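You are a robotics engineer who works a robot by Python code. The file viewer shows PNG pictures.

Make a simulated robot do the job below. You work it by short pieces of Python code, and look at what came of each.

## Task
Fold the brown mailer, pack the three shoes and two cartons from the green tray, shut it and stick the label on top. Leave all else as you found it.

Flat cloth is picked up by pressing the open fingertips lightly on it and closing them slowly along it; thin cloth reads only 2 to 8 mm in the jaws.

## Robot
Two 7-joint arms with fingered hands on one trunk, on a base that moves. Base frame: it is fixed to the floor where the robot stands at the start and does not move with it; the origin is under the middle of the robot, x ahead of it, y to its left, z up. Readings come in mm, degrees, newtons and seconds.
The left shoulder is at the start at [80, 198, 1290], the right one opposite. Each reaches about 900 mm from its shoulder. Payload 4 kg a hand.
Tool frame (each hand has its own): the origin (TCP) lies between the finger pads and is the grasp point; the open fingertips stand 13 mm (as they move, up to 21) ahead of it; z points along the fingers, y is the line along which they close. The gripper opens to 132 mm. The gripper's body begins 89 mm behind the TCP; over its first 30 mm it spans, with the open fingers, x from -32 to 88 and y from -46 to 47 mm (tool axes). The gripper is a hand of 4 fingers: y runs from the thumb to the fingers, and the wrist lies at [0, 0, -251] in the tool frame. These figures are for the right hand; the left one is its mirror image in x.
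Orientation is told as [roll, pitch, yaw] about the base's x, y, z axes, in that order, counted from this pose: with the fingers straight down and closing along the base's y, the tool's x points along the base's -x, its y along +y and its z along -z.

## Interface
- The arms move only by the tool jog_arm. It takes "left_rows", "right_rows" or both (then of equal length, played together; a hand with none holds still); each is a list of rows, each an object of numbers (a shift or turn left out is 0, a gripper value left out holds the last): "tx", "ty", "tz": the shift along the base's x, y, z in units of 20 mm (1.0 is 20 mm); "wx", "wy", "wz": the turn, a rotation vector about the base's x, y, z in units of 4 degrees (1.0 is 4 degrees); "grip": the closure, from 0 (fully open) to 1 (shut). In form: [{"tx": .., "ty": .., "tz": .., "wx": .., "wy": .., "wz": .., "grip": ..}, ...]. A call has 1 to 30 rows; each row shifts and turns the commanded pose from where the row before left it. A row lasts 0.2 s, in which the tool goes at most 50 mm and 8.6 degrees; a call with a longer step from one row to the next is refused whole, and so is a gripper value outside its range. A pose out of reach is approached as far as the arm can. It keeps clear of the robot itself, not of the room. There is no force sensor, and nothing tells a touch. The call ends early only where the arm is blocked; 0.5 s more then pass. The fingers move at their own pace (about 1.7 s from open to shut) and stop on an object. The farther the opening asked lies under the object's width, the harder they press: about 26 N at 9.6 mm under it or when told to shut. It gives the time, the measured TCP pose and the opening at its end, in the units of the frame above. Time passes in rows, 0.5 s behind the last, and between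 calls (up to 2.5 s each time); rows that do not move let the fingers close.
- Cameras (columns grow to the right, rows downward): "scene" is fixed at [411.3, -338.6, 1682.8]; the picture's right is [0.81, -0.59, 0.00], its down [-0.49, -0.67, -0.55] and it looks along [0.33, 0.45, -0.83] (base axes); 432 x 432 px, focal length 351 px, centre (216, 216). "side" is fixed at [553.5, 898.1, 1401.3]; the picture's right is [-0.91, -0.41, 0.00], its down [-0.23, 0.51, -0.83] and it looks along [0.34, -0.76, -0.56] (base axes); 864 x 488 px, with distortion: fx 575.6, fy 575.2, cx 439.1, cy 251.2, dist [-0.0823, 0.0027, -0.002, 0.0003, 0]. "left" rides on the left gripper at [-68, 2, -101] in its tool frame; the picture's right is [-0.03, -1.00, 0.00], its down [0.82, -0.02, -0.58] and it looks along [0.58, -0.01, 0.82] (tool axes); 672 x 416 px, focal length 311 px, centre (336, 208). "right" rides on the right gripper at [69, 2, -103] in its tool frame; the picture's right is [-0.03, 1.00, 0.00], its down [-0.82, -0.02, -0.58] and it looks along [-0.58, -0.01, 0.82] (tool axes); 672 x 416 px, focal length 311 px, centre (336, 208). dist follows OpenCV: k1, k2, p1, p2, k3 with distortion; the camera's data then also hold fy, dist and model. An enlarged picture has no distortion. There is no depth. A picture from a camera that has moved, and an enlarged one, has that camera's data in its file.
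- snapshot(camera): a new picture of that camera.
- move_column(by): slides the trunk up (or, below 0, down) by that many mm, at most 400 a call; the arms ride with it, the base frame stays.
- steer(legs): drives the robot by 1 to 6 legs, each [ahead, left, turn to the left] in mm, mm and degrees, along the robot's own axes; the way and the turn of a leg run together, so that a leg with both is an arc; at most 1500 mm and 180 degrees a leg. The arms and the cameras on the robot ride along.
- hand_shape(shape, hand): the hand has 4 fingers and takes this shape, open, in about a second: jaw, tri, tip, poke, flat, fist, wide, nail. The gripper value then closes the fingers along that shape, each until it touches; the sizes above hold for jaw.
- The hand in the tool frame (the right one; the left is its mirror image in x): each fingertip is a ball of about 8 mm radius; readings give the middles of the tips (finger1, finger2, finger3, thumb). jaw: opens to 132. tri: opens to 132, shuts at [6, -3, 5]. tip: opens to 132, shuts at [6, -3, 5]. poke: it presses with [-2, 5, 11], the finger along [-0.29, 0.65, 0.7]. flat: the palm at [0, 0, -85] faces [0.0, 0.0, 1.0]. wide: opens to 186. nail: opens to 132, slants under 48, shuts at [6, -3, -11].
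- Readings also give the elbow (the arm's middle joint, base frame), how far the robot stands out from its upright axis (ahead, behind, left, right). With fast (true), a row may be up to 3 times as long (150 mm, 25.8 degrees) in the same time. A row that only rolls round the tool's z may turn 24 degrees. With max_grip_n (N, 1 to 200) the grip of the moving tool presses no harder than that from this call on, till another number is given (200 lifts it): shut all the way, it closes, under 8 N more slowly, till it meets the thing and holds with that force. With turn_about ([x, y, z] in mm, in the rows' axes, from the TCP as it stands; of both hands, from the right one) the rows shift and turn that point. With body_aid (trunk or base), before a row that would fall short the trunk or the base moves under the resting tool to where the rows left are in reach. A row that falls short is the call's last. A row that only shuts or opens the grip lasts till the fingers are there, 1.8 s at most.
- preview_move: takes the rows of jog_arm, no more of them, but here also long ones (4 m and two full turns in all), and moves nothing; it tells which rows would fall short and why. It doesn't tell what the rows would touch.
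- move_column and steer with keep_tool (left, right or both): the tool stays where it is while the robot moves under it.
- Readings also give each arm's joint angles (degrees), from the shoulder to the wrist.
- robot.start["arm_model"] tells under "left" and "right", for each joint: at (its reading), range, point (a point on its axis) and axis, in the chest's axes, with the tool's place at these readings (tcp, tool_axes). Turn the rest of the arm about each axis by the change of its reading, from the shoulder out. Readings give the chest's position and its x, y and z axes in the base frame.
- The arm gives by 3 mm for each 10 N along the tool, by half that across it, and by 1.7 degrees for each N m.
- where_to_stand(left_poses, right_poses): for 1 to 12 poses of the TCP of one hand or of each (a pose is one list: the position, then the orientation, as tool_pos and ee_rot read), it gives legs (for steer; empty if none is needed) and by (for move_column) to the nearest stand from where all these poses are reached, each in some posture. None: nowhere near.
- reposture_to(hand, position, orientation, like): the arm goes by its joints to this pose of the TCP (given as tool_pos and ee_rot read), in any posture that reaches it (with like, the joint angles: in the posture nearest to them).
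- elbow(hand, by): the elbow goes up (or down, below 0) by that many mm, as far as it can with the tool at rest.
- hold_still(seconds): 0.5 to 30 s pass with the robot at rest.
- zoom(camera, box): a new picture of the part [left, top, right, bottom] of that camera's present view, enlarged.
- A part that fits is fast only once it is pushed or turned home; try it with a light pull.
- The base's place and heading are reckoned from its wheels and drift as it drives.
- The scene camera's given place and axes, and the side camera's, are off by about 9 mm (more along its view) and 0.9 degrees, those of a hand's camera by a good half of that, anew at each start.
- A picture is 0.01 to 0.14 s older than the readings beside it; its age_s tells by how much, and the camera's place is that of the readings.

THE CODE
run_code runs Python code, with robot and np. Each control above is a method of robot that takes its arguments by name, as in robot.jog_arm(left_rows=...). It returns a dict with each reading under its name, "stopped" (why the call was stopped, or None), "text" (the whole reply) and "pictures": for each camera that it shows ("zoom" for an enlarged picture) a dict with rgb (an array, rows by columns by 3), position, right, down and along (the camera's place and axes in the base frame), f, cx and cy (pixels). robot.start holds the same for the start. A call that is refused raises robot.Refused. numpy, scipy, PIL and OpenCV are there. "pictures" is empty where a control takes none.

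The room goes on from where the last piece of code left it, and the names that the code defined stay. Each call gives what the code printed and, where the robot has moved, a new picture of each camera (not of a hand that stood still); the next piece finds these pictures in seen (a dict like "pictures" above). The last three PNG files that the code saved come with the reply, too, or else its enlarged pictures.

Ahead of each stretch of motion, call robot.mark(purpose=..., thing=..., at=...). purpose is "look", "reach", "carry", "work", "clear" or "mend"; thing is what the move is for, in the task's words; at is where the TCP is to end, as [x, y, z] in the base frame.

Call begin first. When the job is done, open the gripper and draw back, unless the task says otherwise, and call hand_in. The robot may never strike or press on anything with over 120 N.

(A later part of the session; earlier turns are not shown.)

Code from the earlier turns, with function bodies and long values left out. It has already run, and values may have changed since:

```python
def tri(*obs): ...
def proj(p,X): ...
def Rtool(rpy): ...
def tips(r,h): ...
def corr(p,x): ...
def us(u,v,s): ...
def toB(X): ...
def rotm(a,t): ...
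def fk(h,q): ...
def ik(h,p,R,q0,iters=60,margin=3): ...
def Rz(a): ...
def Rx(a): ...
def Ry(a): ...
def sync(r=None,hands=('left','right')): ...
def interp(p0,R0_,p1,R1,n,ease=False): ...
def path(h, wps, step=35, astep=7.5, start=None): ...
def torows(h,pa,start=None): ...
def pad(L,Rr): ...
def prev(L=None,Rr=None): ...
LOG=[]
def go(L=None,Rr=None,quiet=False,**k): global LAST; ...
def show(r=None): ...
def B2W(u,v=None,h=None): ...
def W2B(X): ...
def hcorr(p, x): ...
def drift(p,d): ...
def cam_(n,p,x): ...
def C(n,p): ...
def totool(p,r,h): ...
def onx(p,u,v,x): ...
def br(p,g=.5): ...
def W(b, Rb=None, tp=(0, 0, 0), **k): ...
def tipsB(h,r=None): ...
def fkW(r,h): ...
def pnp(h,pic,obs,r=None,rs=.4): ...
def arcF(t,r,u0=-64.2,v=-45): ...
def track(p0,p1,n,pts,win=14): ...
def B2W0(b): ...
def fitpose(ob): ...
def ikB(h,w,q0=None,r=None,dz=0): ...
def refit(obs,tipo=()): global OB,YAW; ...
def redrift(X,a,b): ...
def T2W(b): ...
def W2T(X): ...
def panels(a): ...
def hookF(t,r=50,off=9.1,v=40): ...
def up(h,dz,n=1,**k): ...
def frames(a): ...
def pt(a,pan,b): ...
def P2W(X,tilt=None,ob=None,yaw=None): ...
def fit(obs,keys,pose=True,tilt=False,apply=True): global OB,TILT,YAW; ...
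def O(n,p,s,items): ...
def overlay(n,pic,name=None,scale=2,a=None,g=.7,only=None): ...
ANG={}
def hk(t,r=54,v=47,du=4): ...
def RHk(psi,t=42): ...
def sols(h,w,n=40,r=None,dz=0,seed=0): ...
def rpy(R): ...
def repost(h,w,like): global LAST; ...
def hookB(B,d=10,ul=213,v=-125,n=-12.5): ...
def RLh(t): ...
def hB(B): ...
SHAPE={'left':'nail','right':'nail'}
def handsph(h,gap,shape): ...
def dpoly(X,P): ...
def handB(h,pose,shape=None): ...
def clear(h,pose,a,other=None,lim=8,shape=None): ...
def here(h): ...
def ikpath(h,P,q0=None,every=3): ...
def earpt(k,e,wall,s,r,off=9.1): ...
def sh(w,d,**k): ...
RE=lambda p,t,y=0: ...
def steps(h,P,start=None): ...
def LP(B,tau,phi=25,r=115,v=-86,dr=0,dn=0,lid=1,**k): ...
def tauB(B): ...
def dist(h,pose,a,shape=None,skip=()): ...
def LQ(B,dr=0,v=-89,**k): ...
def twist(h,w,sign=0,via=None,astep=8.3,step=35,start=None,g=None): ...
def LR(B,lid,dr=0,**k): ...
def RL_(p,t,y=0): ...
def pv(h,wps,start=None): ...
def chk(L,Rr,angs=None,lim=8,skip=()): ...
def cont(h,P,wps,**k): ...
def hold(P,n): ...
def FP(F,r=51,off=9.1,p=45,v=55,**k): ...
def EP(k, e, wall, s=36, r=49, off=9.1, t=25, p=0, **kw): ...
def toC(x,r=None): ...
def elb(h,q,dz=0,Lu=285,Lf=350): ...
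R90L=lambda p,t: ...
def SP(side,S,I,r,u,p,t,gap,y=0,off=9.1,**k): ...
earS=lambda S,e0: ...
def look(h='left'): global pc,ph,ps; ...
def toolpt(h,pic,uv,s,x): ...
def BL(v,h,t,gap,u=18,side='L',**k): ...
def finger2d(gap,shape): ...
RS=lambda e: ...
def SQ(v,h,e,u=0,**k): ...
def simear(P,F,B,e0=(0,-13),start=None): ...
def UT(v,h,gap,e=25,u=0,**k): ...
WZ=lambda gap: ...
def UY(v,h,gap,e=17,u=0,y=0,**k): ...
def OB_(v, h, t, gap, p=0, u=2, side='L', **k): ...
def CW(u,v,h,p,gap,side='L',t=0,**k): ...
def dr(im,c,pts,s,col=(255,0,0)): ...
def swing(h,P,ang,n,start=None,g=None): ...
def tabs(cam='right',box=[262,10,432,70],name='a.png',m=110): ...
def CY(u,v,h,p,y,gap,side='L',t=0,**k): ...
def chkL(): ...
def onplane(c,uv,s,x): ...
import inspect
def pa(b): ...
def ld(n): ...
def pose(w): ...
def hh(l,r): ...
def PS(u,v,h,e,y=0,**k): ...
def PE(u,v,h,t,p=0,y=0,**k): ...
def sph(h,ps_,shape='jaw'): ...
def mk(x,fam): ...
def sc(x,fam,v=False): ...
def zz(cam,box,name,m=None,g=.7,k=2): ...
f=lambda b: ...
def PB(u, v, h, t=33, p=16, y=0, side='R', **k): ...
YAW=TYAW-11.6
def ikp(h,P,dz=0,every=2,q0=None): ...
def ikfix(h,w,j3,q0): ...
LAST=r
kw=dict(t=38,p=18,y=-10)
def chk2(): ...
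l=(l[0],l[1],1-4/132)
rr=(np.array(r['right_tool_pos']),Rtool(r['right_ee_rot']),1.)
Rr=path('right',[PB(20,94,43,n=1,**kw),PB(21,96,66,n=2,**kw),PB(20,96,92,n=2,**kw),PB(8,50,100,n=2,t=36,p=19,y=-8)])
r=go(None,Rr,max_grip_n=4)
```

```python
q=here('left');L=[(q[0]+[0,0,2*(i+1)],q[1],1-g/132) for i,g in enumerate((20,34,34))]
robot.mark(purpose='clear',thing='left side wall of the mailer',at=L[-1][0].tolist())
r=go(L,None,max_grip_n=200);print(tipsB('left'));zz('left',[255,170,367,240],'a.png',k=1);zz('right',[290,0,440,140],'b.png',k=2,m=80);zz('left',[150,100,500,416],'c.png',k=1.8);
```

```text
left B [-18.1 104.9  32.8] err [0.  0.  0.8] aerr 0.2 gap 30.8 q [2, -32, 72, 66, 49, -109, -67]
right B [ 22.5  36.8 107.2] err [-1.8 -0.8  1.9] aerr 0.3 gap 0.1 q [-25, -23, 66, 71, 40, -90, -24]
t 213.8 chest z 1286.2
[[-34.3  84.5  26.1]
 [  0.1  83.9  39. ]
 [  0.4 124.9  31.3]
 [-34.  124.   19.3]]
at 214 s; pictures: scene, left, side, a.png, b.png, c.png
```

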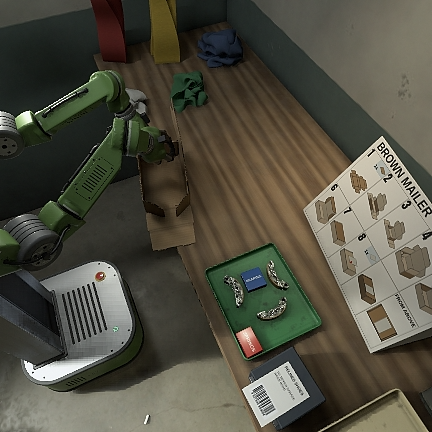

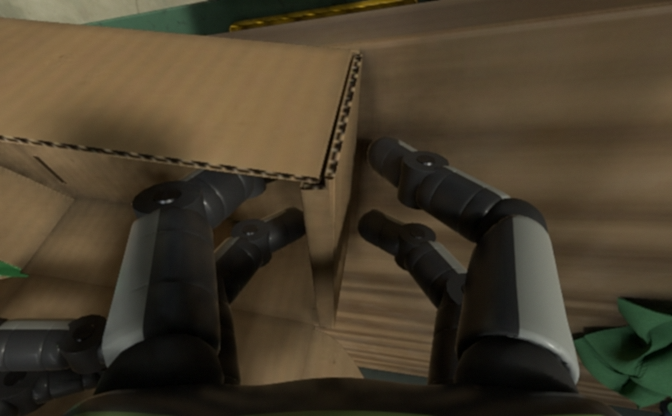

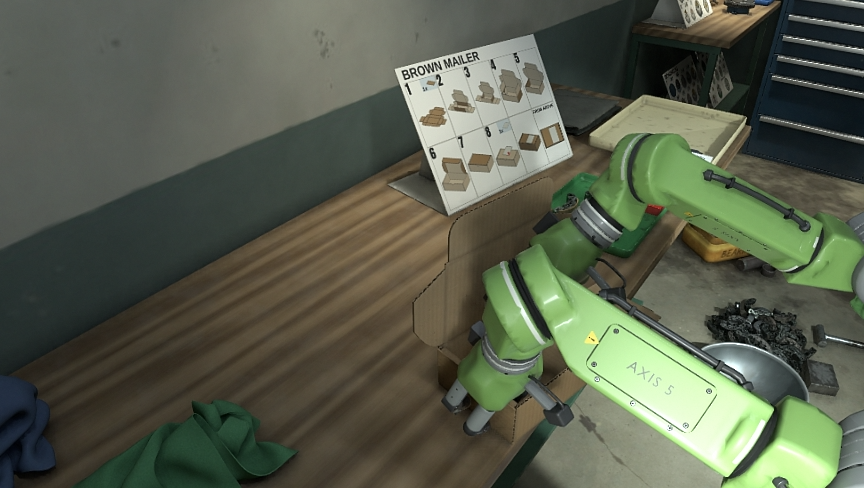

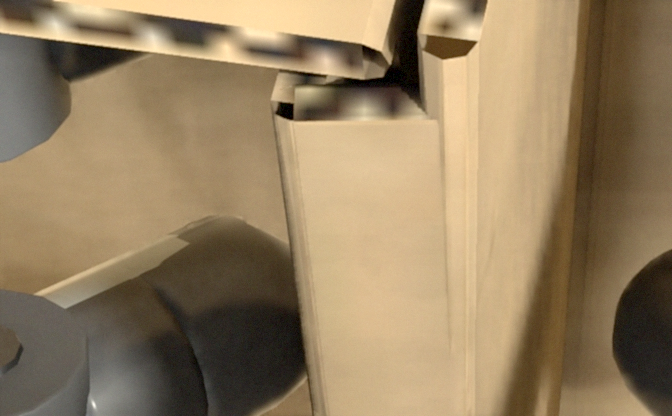

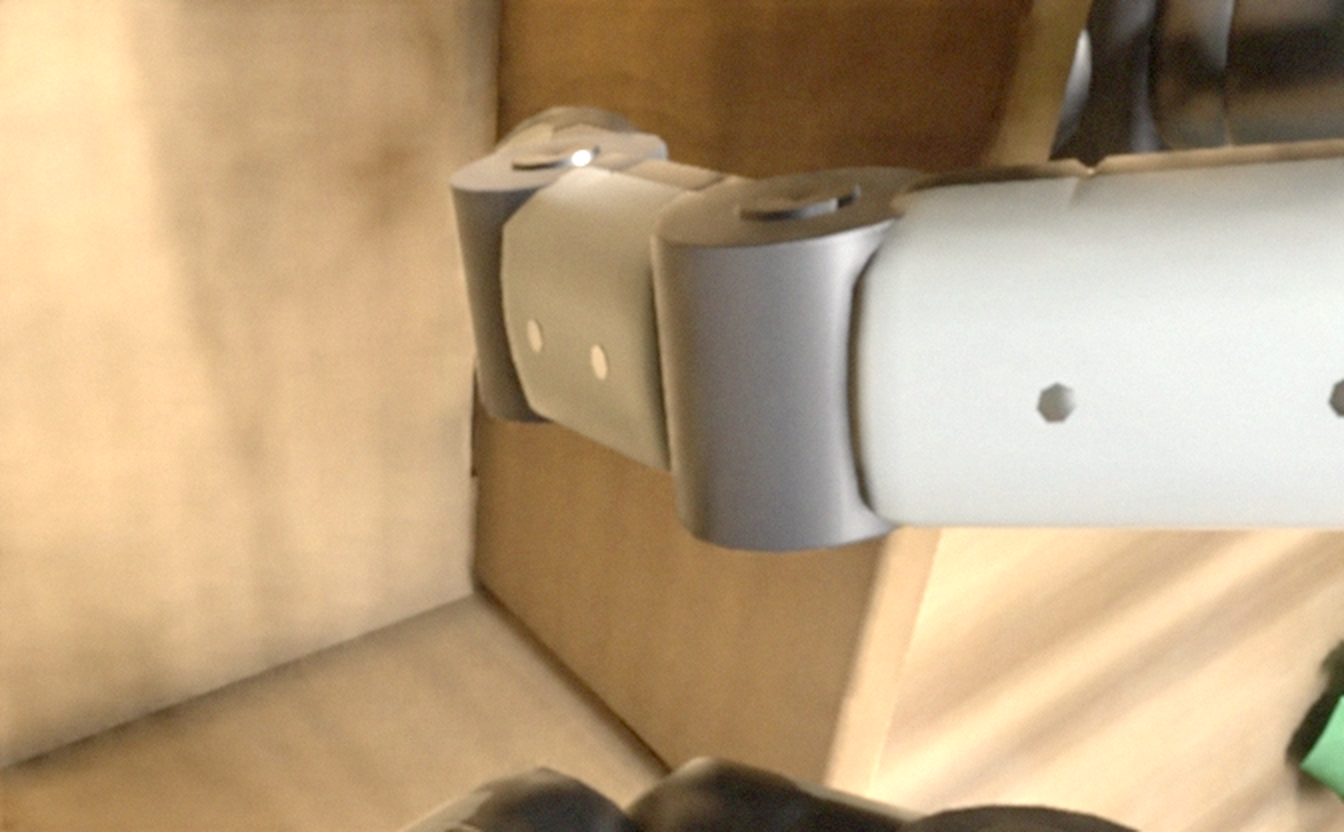

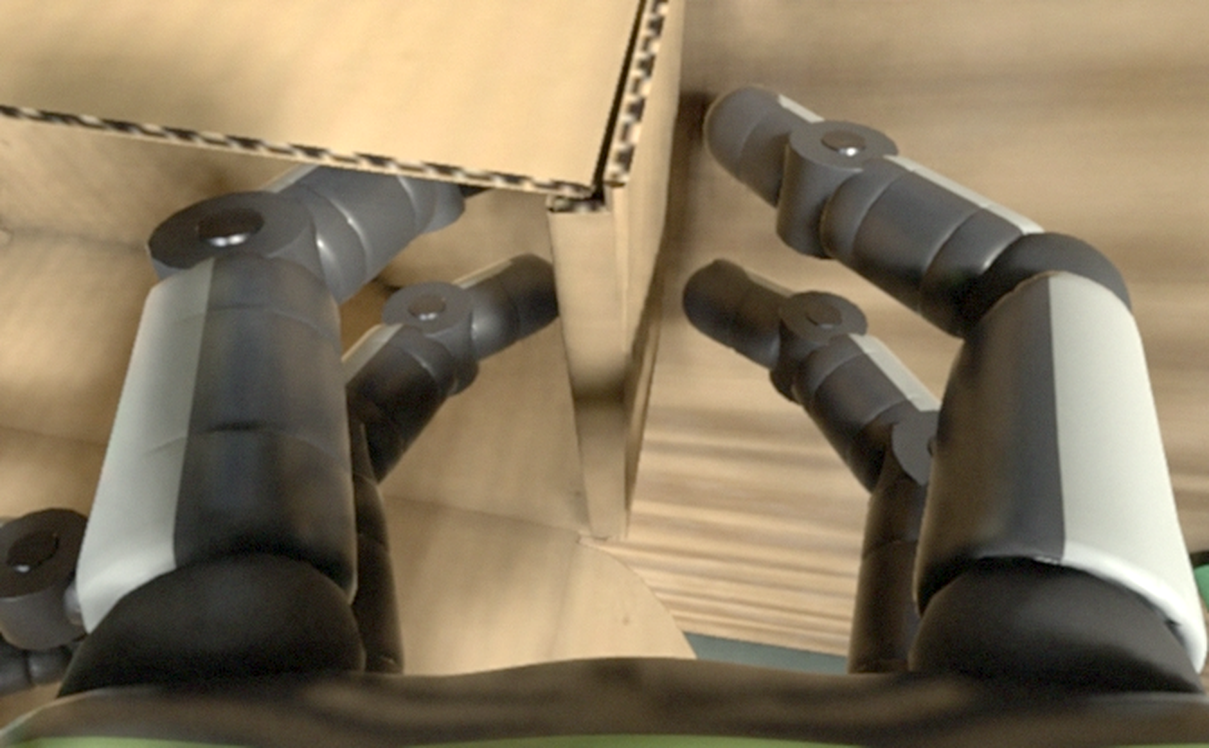

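```python
for i in range(38,54):
    x=LOG[i];R_=Rz(YAW).T@Rtool(x['left_ee_rot']);t=tipsB('left',x)
    print(i,x['time'],'z',R_[:,2].round(2),'tips',t[[0,1]].mean(0).round(),t[[2,3]].mean(0).round(),x['left_shape'])
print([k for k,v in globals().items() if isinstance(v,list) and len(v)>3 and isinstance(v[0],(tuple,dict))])
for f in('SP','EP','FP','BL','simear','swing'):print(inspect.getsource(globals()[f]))
import glob;print([n for n in sorted(glob.glob('pics/*_side.png'))][-45:])
```

```text
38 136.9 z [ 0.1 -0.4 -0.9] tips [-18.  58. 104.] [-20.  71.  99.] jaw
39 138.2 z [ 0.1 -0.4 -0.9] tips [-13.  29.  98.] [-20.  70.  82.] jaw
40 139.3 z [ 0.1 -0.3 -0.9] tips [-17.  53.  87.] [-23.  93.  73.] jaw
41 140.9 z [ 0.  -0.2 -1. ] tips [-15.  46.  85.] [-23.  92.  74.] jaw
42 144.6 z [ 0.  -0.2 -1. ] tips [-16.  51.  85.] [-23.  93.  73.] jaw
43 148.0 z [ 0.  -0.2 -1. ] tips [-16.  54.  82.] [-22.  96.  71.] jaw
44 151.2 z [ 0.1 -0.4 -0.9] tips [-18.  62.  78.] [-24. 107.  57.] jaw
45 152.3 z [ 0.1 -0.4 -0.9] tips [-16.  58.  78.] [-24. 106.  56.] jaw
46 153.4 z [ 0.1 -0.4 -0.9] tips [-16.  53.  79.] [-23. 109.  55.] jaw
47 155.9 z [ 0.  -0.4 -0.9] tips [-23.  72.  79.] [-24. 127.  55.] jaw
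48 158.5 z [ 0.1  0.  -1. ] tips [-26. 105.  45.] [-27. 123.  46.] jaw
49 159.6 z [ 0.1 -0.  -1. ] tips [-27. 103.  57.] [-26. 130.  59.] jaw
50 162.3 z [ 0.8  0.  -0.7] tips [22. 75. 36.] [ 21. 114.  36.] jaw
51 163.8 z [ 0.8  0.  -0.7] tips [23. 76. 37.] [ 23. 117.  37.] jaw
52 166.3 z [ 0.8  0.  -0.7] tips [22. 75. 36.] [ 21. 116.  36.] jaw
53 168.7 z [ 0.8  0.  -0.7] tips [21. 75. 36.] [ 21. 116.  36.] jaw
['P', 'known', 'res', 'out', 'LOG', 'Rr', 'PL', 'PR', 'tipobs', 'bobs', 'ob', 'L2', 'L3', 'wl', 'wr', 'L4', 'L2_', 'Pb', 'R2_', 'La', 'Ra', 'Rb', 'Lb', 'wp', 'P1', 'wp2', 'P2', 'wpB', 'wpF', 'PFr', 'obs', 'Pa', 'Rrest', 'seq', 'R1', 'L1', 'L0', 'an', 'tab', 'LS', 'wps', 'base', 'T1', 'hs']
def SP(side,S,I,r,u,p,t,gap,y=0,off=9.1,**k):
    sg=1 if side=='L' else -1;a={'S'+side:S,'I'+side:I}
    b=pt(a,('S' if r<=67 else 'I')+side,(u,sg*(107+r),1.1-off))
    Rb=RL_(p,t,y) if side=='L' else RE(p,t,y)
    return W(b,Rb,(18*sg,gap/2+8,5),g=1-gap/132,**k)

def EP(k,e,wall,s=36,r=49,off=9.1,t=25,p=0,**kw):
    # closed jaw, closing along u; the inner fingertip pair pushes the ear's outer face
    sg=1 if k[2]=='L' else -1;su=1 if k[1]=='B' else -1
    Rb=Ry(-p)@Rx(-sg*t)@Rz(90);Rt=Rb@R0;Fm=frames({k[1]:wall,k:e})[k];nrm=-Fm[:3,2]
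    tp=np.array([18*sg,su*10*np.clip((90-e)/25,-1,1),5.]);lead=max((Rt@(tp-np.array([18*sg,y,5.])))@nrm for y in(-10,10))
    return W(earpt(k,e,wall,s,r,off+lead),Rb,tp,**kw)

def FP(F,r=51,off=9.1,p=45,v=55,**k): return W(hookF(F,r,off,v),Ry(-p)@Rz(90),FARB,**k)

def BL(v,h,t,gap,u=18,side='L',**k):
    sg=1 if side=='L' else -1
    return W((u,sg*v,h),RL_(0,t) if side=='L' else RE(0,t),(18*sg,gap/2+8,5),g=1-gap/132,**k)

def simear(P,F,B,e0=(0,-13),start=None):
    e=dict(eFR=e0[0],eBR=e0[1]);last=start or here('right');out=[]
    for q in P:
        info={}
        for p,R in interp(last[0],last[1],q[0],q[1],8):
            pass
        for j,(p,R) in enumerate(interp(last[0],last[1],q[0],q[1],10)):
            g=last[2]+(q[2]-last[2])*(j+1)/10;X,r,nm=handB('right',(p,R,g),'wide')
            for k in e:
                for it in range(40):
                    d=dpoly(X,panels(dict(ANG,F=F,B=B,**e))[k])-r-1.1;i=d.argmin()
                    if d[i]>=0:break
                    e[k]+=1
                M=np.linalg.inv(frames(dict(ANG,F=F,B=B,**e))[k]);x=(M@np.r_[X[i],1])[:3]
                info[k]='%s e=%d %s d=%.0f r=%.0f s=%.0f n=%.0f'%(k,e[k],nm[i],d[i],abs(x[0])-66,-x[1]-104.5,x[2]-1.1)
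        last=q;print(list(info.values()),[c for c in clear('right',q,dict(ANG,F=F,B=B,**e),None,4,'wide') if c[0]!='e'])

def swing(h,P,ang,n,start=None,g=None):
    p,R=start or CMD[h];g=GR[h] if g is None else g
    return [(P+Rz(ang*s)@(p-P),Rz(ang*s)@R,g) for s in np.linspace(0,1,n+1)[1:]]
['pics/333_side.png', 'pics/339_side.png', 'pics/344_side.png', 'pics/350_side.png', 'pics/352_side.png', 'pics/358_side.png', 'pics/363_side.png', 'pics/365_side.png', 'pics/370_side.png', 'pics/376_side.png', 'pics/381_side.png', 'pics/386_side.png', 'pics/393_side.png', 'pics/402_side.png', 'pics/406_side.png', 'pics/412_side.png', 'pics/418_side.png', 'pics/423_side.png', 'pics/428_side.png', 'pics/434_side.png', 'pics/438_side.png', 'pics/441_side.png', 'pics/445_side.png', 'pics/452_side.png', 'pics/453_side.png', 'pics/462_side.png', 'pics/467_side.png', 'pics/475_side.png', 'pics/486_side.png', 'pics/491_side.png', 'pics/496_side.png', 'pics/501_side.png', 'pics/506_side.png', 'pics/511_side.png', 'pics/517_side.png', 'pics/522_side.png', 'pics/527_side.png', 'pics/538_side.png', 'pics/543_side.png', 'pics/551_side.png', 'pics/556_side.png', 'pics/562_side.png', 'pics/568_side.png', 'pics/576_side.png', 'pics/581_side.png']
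at 214 s; pictures: none, as the robot has not moved
```

```python
ANG.update(B=88,F=88,lid=3,dL=5,dR=5);look('right')
```

```text
[[  7.1  50.8 101.7]
 [ 40.1  40.5 111. ]
 [ 41.8  30.7 104.2]
 [  6.2  39.2  96.9]]
at 214 s; pictures: a.png, b.png, c.png
```

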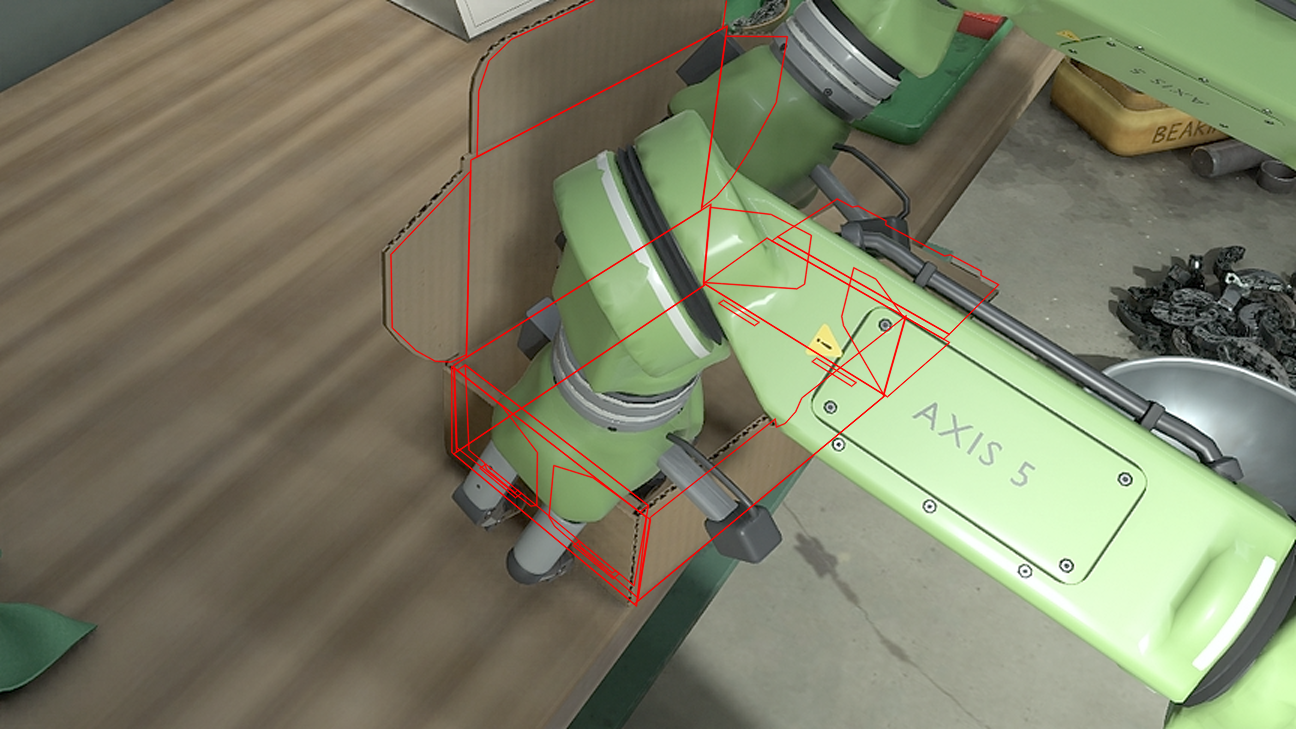

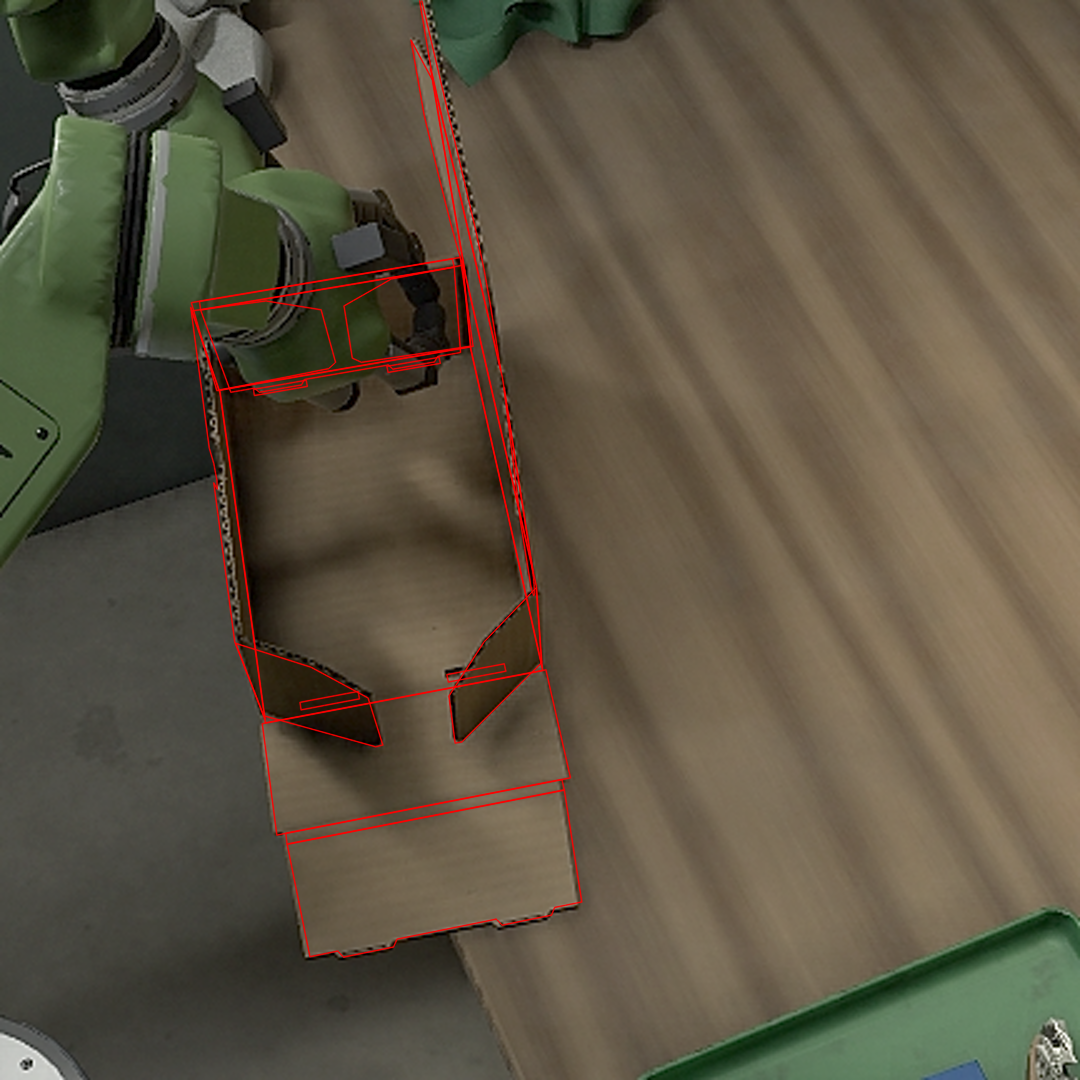

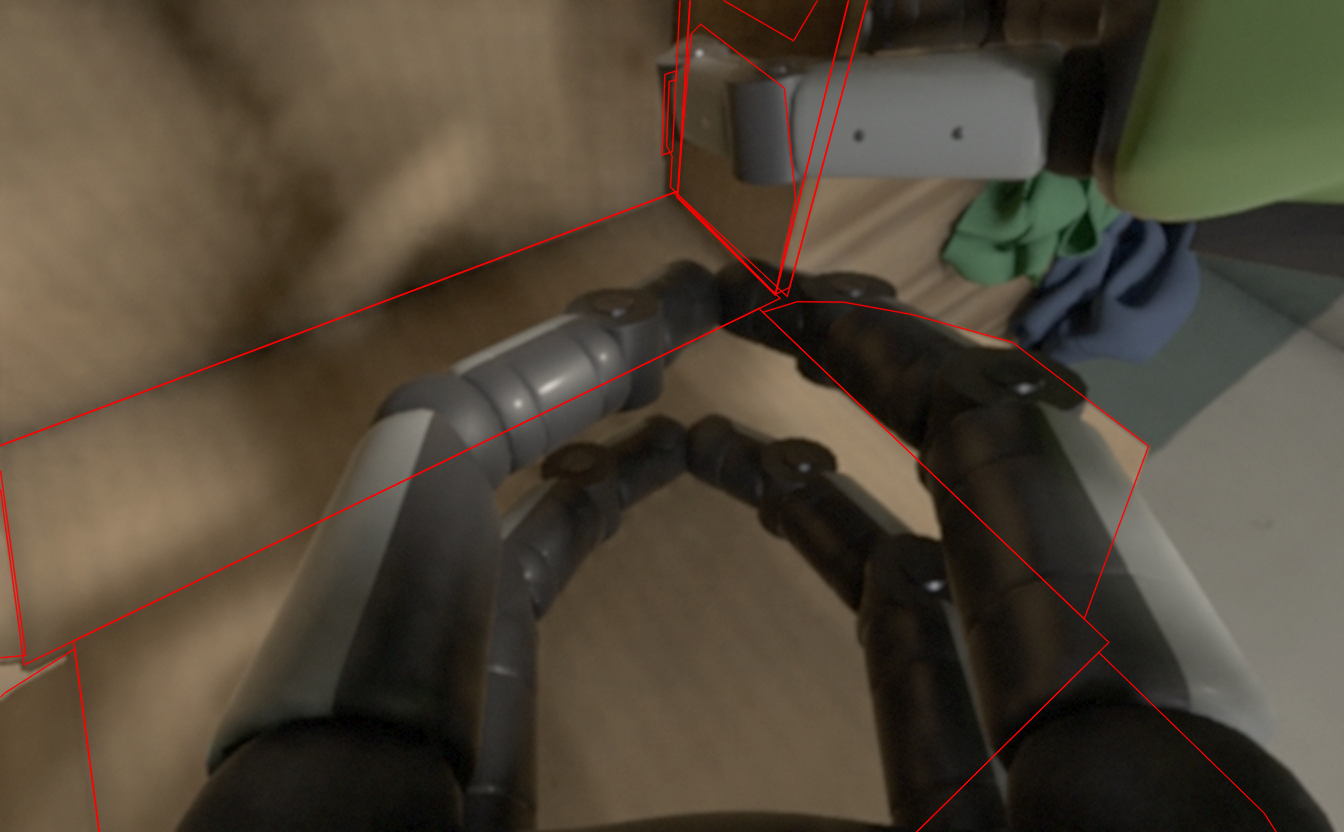

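```python
OB=B2W((0,1.5,0))[:2];ANG.update(F=90,B=88,lid=2.5,dL=4,dR=3,eBR=50,eFR=58);sync(LAST,['right']);SHAPE
def PM(u,v,h,t,p=0,y=0,gap=0,side='R',**k):
    # middle of the leading pair of balls (the pair that faces the box's middle)
    mx=186 if SHAPE['right' if side=='R' else 'left']=='wide' else 132
    return W((u,v,h),RE(p,t,y) if side=='R' else RL_(p,t,y),(0,max(gap/2+8,5) if gap>0 else 5,5),g=1-gap/mx,**k)
def simears(P,e,start=None,shape=None):
    e=dict(e);last=start or here('right')
    for i,q in enumerate(P):
        for j,(p,R) in enumerate(interp(last[0],last[1],q[0],q[1],8)):
            X,r,nm=handB('right',(p,R,q[2]))
            for k in e:
                for it in range(25):
                    d=dpoly(X,panels(dict(ANG,**e))[k])-r-1.25;m=d.argmin()
                    if d[m]>=0:break
                    e[k]+=1
        last=q;print(i,e,[c for c in clear('right',q,dict(ANG,**e),None,5) if c[0]!='e'])
Ra=path('right',[PM(8,-60,100,35,10,-3,step=40),PM(8,-150,92,35,4,step=40),PM(8,-168,60,35,3),PM(8,-166,28,35,3)])
Rb=cont('right',Ra,[PM(9,-100,27,35,4,step=23),PM(11,-58,27,35,6,step=15),PM(-9,-58,27,35,5,n=3),PM(-4,-66,50,35,4,n=1),PM(-12,-85,90,36,3,n=2)])
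print(ikp('right',Rb));simears(Rb,dict(eFR=58,eBR=50))
L=path('left',[CY(-12,104,55,17,0,32,t=10,n=2),CY(-4,100,88,13,0,28,t=10,n=2),CY(4,50,88,8,0,0,t=10,n=2),CY(8,14,55,4,0,0,t=10,n=2),CY(8,10,14,3,0,0,t=10,n=2),CY(8,10,-5,3,0,0,t=10,n=2)])
print(len(L),len(Ra),ikp('left',L));chk(L,Rb,lim=6,skip=('R e',))
```

```text
[(0, [-25, -23, 65, 71, 40, -90, -24]), (2, [-14, -30, 70, 73, 55, -101, -28]), (4, [-2, -33, 74, 71, 69, -114, -32]), (6, [8, -33, 77, 66, 79, -125, -34]), (8, [11, -31, 72, 64, 79, -124, -39]), (10, [7, -29, 66, 65, 73, -115, -43]), (12, [0, -27, 65, 65, 69, -109, -40]), (14, [-4, -26, 63, 65, 65, -105, -40]), (16, [-7, -26, 63, 66, 63, -103, -39]), (18, [-7, -29, 64, 67, 64, -103, -37]), (20, [-4, -31, 71, 68, 70, -113, -32]), (21, [-2, -33, 75, 69, 74, -118, -29])]
0 {'eFR': 58, 'eBR': 50} []
1 {'eFR': 58, 'eBR': 50} []
2 {'eFR': 58, 'eBR': 50} []
3 {'eFR': 58, 'eBR': 50} []
4 {'eFR': 58, 'eBR': 50} []
5 {'eFR': 58, 'eBR': 50} []
6 {'eFR': 58, 'eBR': 50} []
7 {'eFR': 58, 'eBR': 50} []
8 {'eFR': 58, 'eBR': 50} []
9 {'eFR': 65, 'eBR': 61} []
10 {'eFR': 86, 'eBR': 85} []
11 {'eFR': 109, 'eBR': 115} []
12 {'eFR': 122, 'eBR': 132} []
13 {'eFR': 131, 'eBR': 144} ['dR:box 2']
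14 {'eFR': 134, 'eBR': 152} ['dR:box 1']
15 {'eFR': 142, 'eBR': 152} []
16 {'eFR': 148, 'eBR': 152} []
17 {'eFR': 154, 'eBR': 152} []
18 {'eFR': 154, 'eBR': 152} []
19 {'eFR': 154, 'eBR': 152} []
20 {'eFR': 154, 'eBR': 152} []
12 9 [(0, [2, -32, 72, 66, 48, -108, -67]), (2, [2, -29, 76, 62, 52, -116, -64]), (4, [0, -24, 82, 54, 57, -126, -56]), (6, [-7, -19, 83, 46, 57, -129, -46]), (8, [-12, -14, 77, 41, 54, -126, -44]), (10, [-13, -12, 70, 41, 51, -120, -47]), (12, [-13, -11, 67, 41, 49, -116, -50])]
7 ['L T:box 3']
8 ['L lid:box 1', 'L T:box 2']
9 ['L base:ball-c -0', 'L lid:box 0', 'L TABLE:ball-c 2']
10 ['L base:ball-c -8', 'L lid:box 0', 'L TABLE:ball-c -8']
11 ['L base:dist-o -9', 'L lid:box 0', 'L TABLE:dist-c -8']
12 ['L base:dist-o -9', 'L lid:box 0', 'L TABLE:dist-c -8']
13 ['L base:dist-o -9', 'L lid:box 0', 'L TABLE:dist-c -8', 'R dR:box 2']
14 ['L base:dist-o -9', 'L lid:box 0', 'L TABLE:dist-c -8', 'L HAND:pip+c/dip+c 17', 'R dR:box 1']
15 ['L base:dist-o -9', 'L lid:box 0', 'L TABLE:dist-c -8', 'L HAND:pip+c/dip+c 17']
16 ['L base:dist-o -9', 'L lid:box 0', 'L TABLE:dist-c -8', 'L HAND:pip+c/dip+c 18']
17 ['L base:dist-o -9', 'L lid:box 0', 'L TABLE:dist-c -8', 'L HAND:pip+c/dip+c 20']
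18 ['L base:dist-o -9', 'L lid:box 0', 'L TABLE:dist-c -8']
19 ['L base:dist-o -9', 'L lid:box 0', 'L TABLE:dist-c -8']
20 ['L base:dist-o -9', 'L lid:box 0', 'L TABLE:dist-c -8']
at 214 s; pictures: none, as the robot has not moved
```

```python
Ra=path('right',[PM(8,-60,100,35,10,-3,n=4),PM(8,-150,92,35,4,n=4),PM(8,-168,60,35,3,n=2),PM(8,-166,28,35,3,n=2)])
robot.mark(purpose='reach',thing='floor and right ears of the mailer',at=Ra[-1][0].tolist())
r=go(L,Ra,max_grip_n=200);print(r['chest axes'][0],tipsB('left'));look('right')
```

```text
left B [ 9.4 11.9 16.8] err [ 1.9  0.6 18.8] aerr 0.5 gap 0.1 q [-13, -10, 70, 40, 51, -119, -48]
right B [  10.9 -173.9   29.2] err [ 2.3 -2.1 -0.1] aerr 0.4 gap 0.1 q [11, -28, 68, 62, 75, -118, -44]
t 217.3 chest z 1285.8
[0.9776, -0.2105, 0.002] [[-8.3  5.1 12.5]
 [27.7  5.2 14.2]
 [27.  13.9 13.1]
 [-8.8 13.5 12.9]]
[[  -7.5 -163.2   29. ]
 [  29.1 -170.3   28.5]
 [  29.3 -177.2   21.6]
 [  -8.4 -171.6   25.9]]
at 217 s; pictures: scene, right, left, side, a.png, b.png, c.png
```

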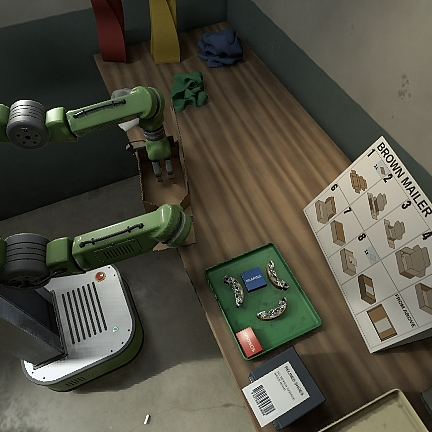

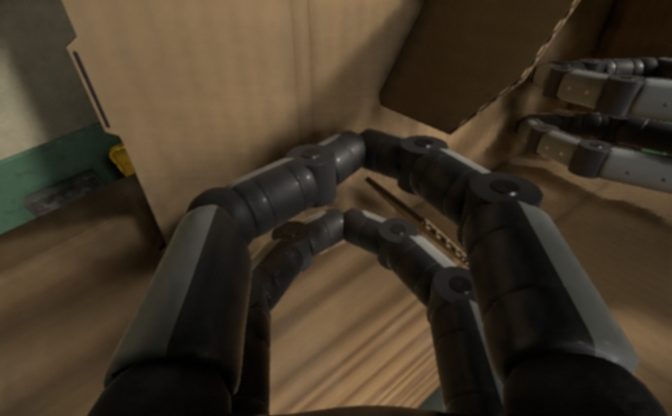

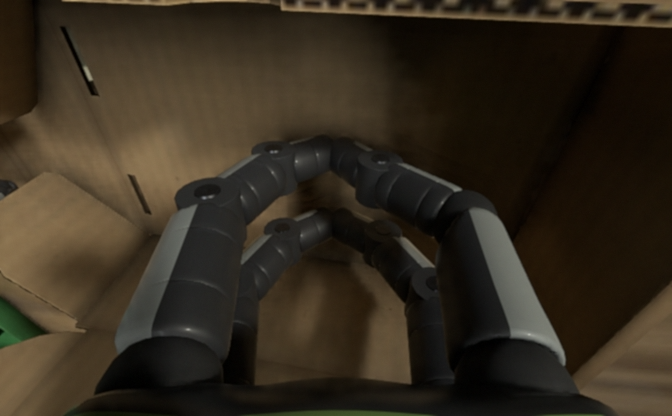

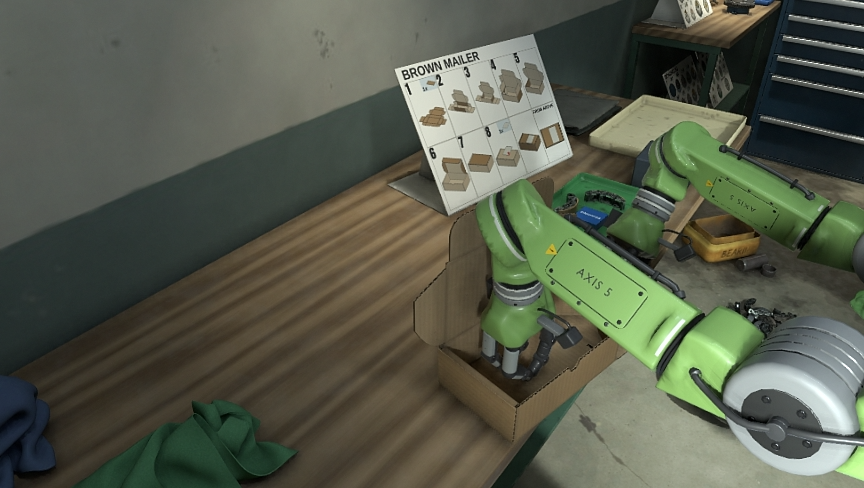

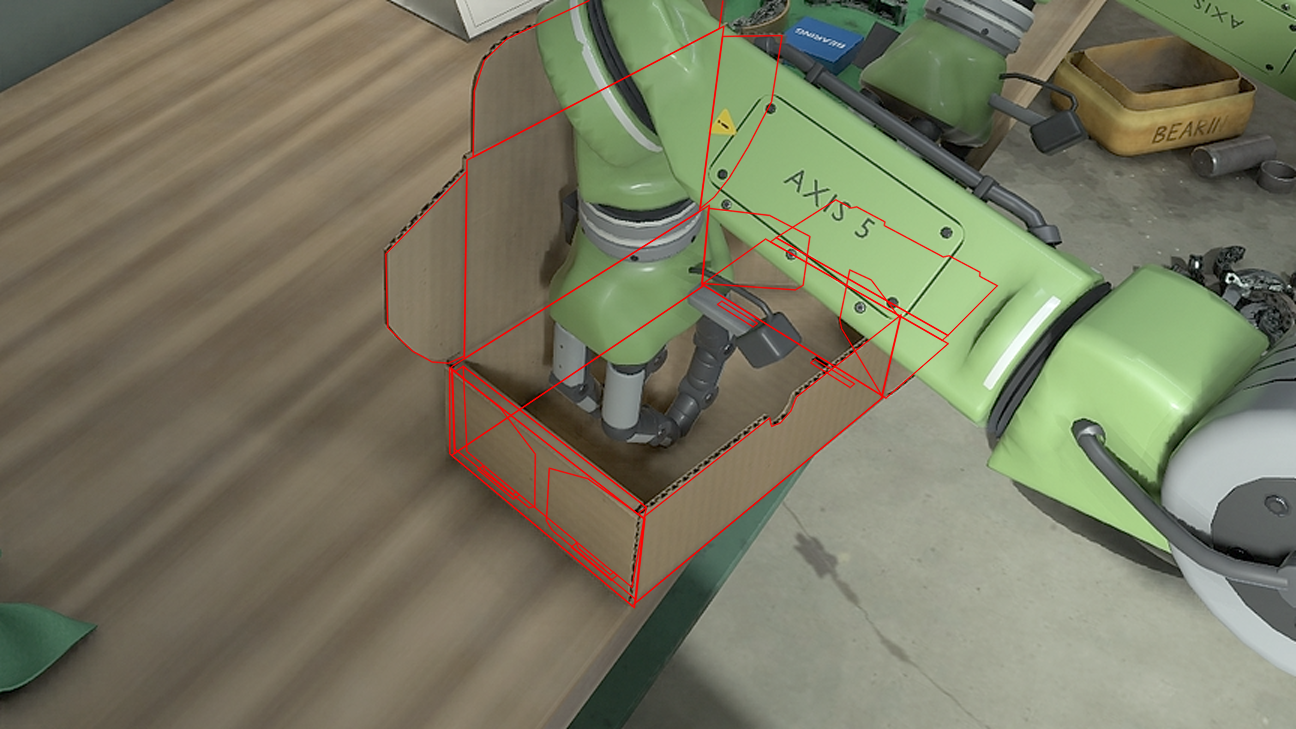

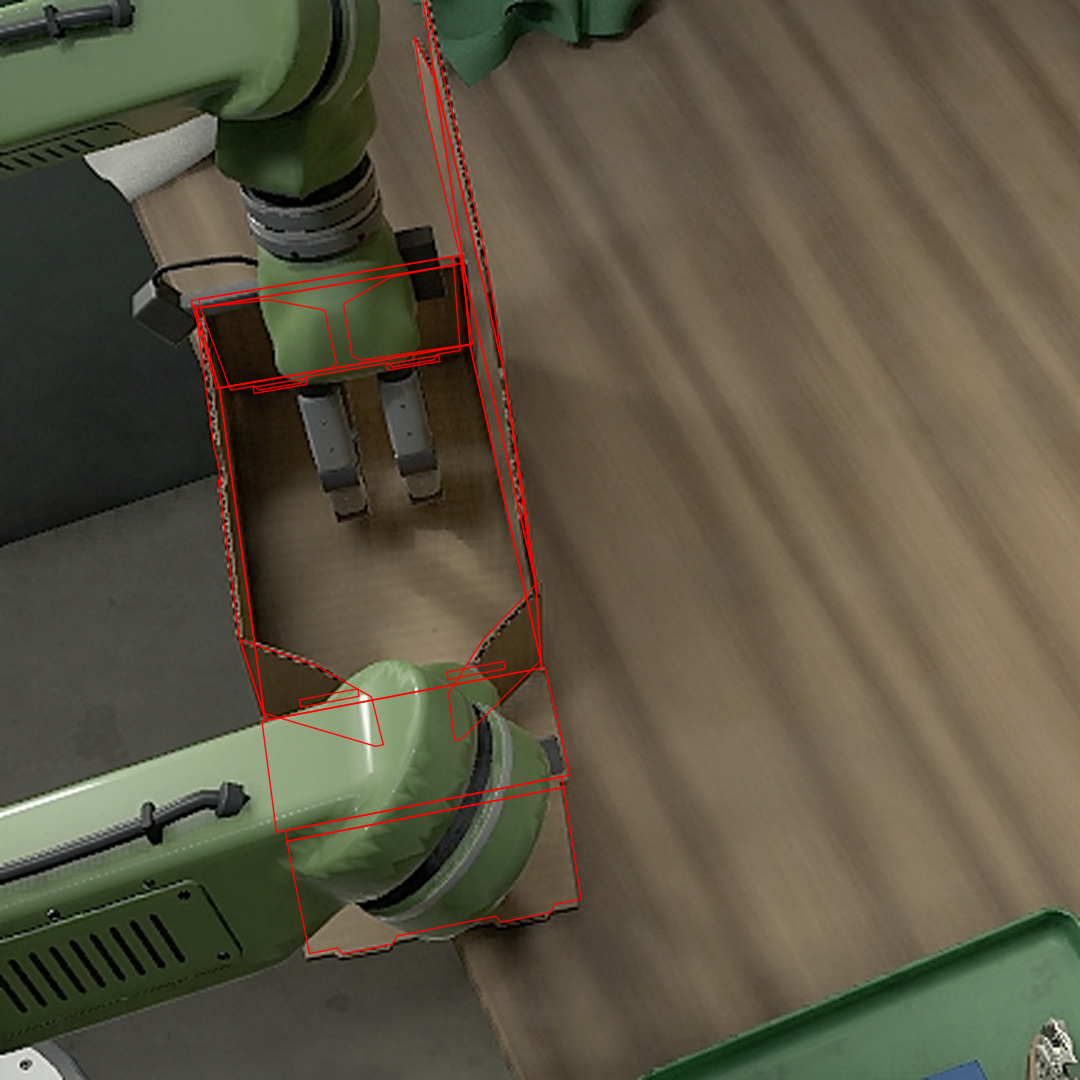

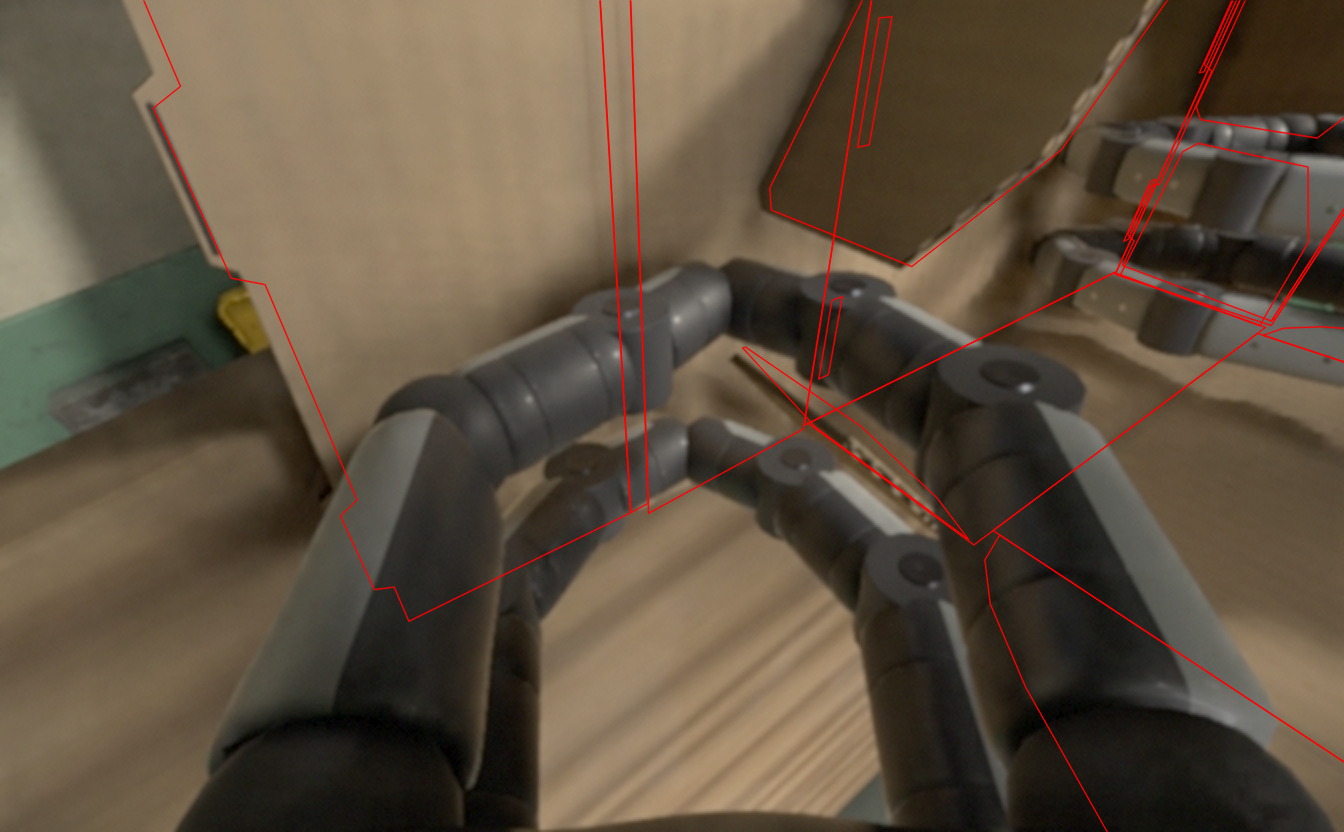

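```python
Rb=path('right',[PM(7,-100,27,35,4,step=23),PM(10,-58,27,35,6,step=15),PM(-11,-58,27,35,5,n=3),PM(-5,-66,50,35,4,n=1),PM(-12,-80,92,37,3,n=2),PM(-30,-160,92,46,2,n=2)])
print(ikp('right',Rb));chk(None,Rb,lim=4,skip=('R e',))
robot.mark(purpose='work',thing='right ears of the mailer',at=Rb[-1][0].tolist())
r=go(None,Rb);ANG.update(eFR=95,eBR=95);look('left')
```

```text
[(0, [11, -29, 68, 62, 75, -118, -44]), (2, [4, -28, 66, 63, 71, -112, -42]), (4, [-2, -27, 65, 64, 67, -107, -40]), (6, [-6, -25, 63, 63, 63, -102, -40]), (8, [-7, -28, 64, 65, 63, -103, -38]), (10, [-6, -29, 68, 65, 67, -109, -35]), (12, [-2, -32, 75, 67, 74, -117, -30]), (14, [16, -40, 77, 68, 92, -127, -39])]
4 ['R dR:box 3']
5 ['R dR:box 2', 'R HAND:dip+c/pip+c 17']
6 ['R HAND:dip+c/pip+c 17']
7 ['R HAND:dip+c/pip+c 19']
left B [ 9.4 11.8 16.8] err [ 1.9  0.5 18.8] aerr 0.5 gap 0.1 q [-13, -10, 70, 40, 51, -119, -48]
right B [ -26.3 -167.3   92. ] err [ 3.3 -1.8  0.1] aerr 0.0 gap 0.1 q [16, -40, 77, 67, 92, -126, -39]
t 220.7 chest z 1285.8
[[-8.3  5.  12.6]
 [27.8  5.2 14.3]
 [27.  13.8 13.1]
 [-8.7 13.4 12.9]]
at 221 s; pictures: scene, right, side, a.png, b.png, c.png
```

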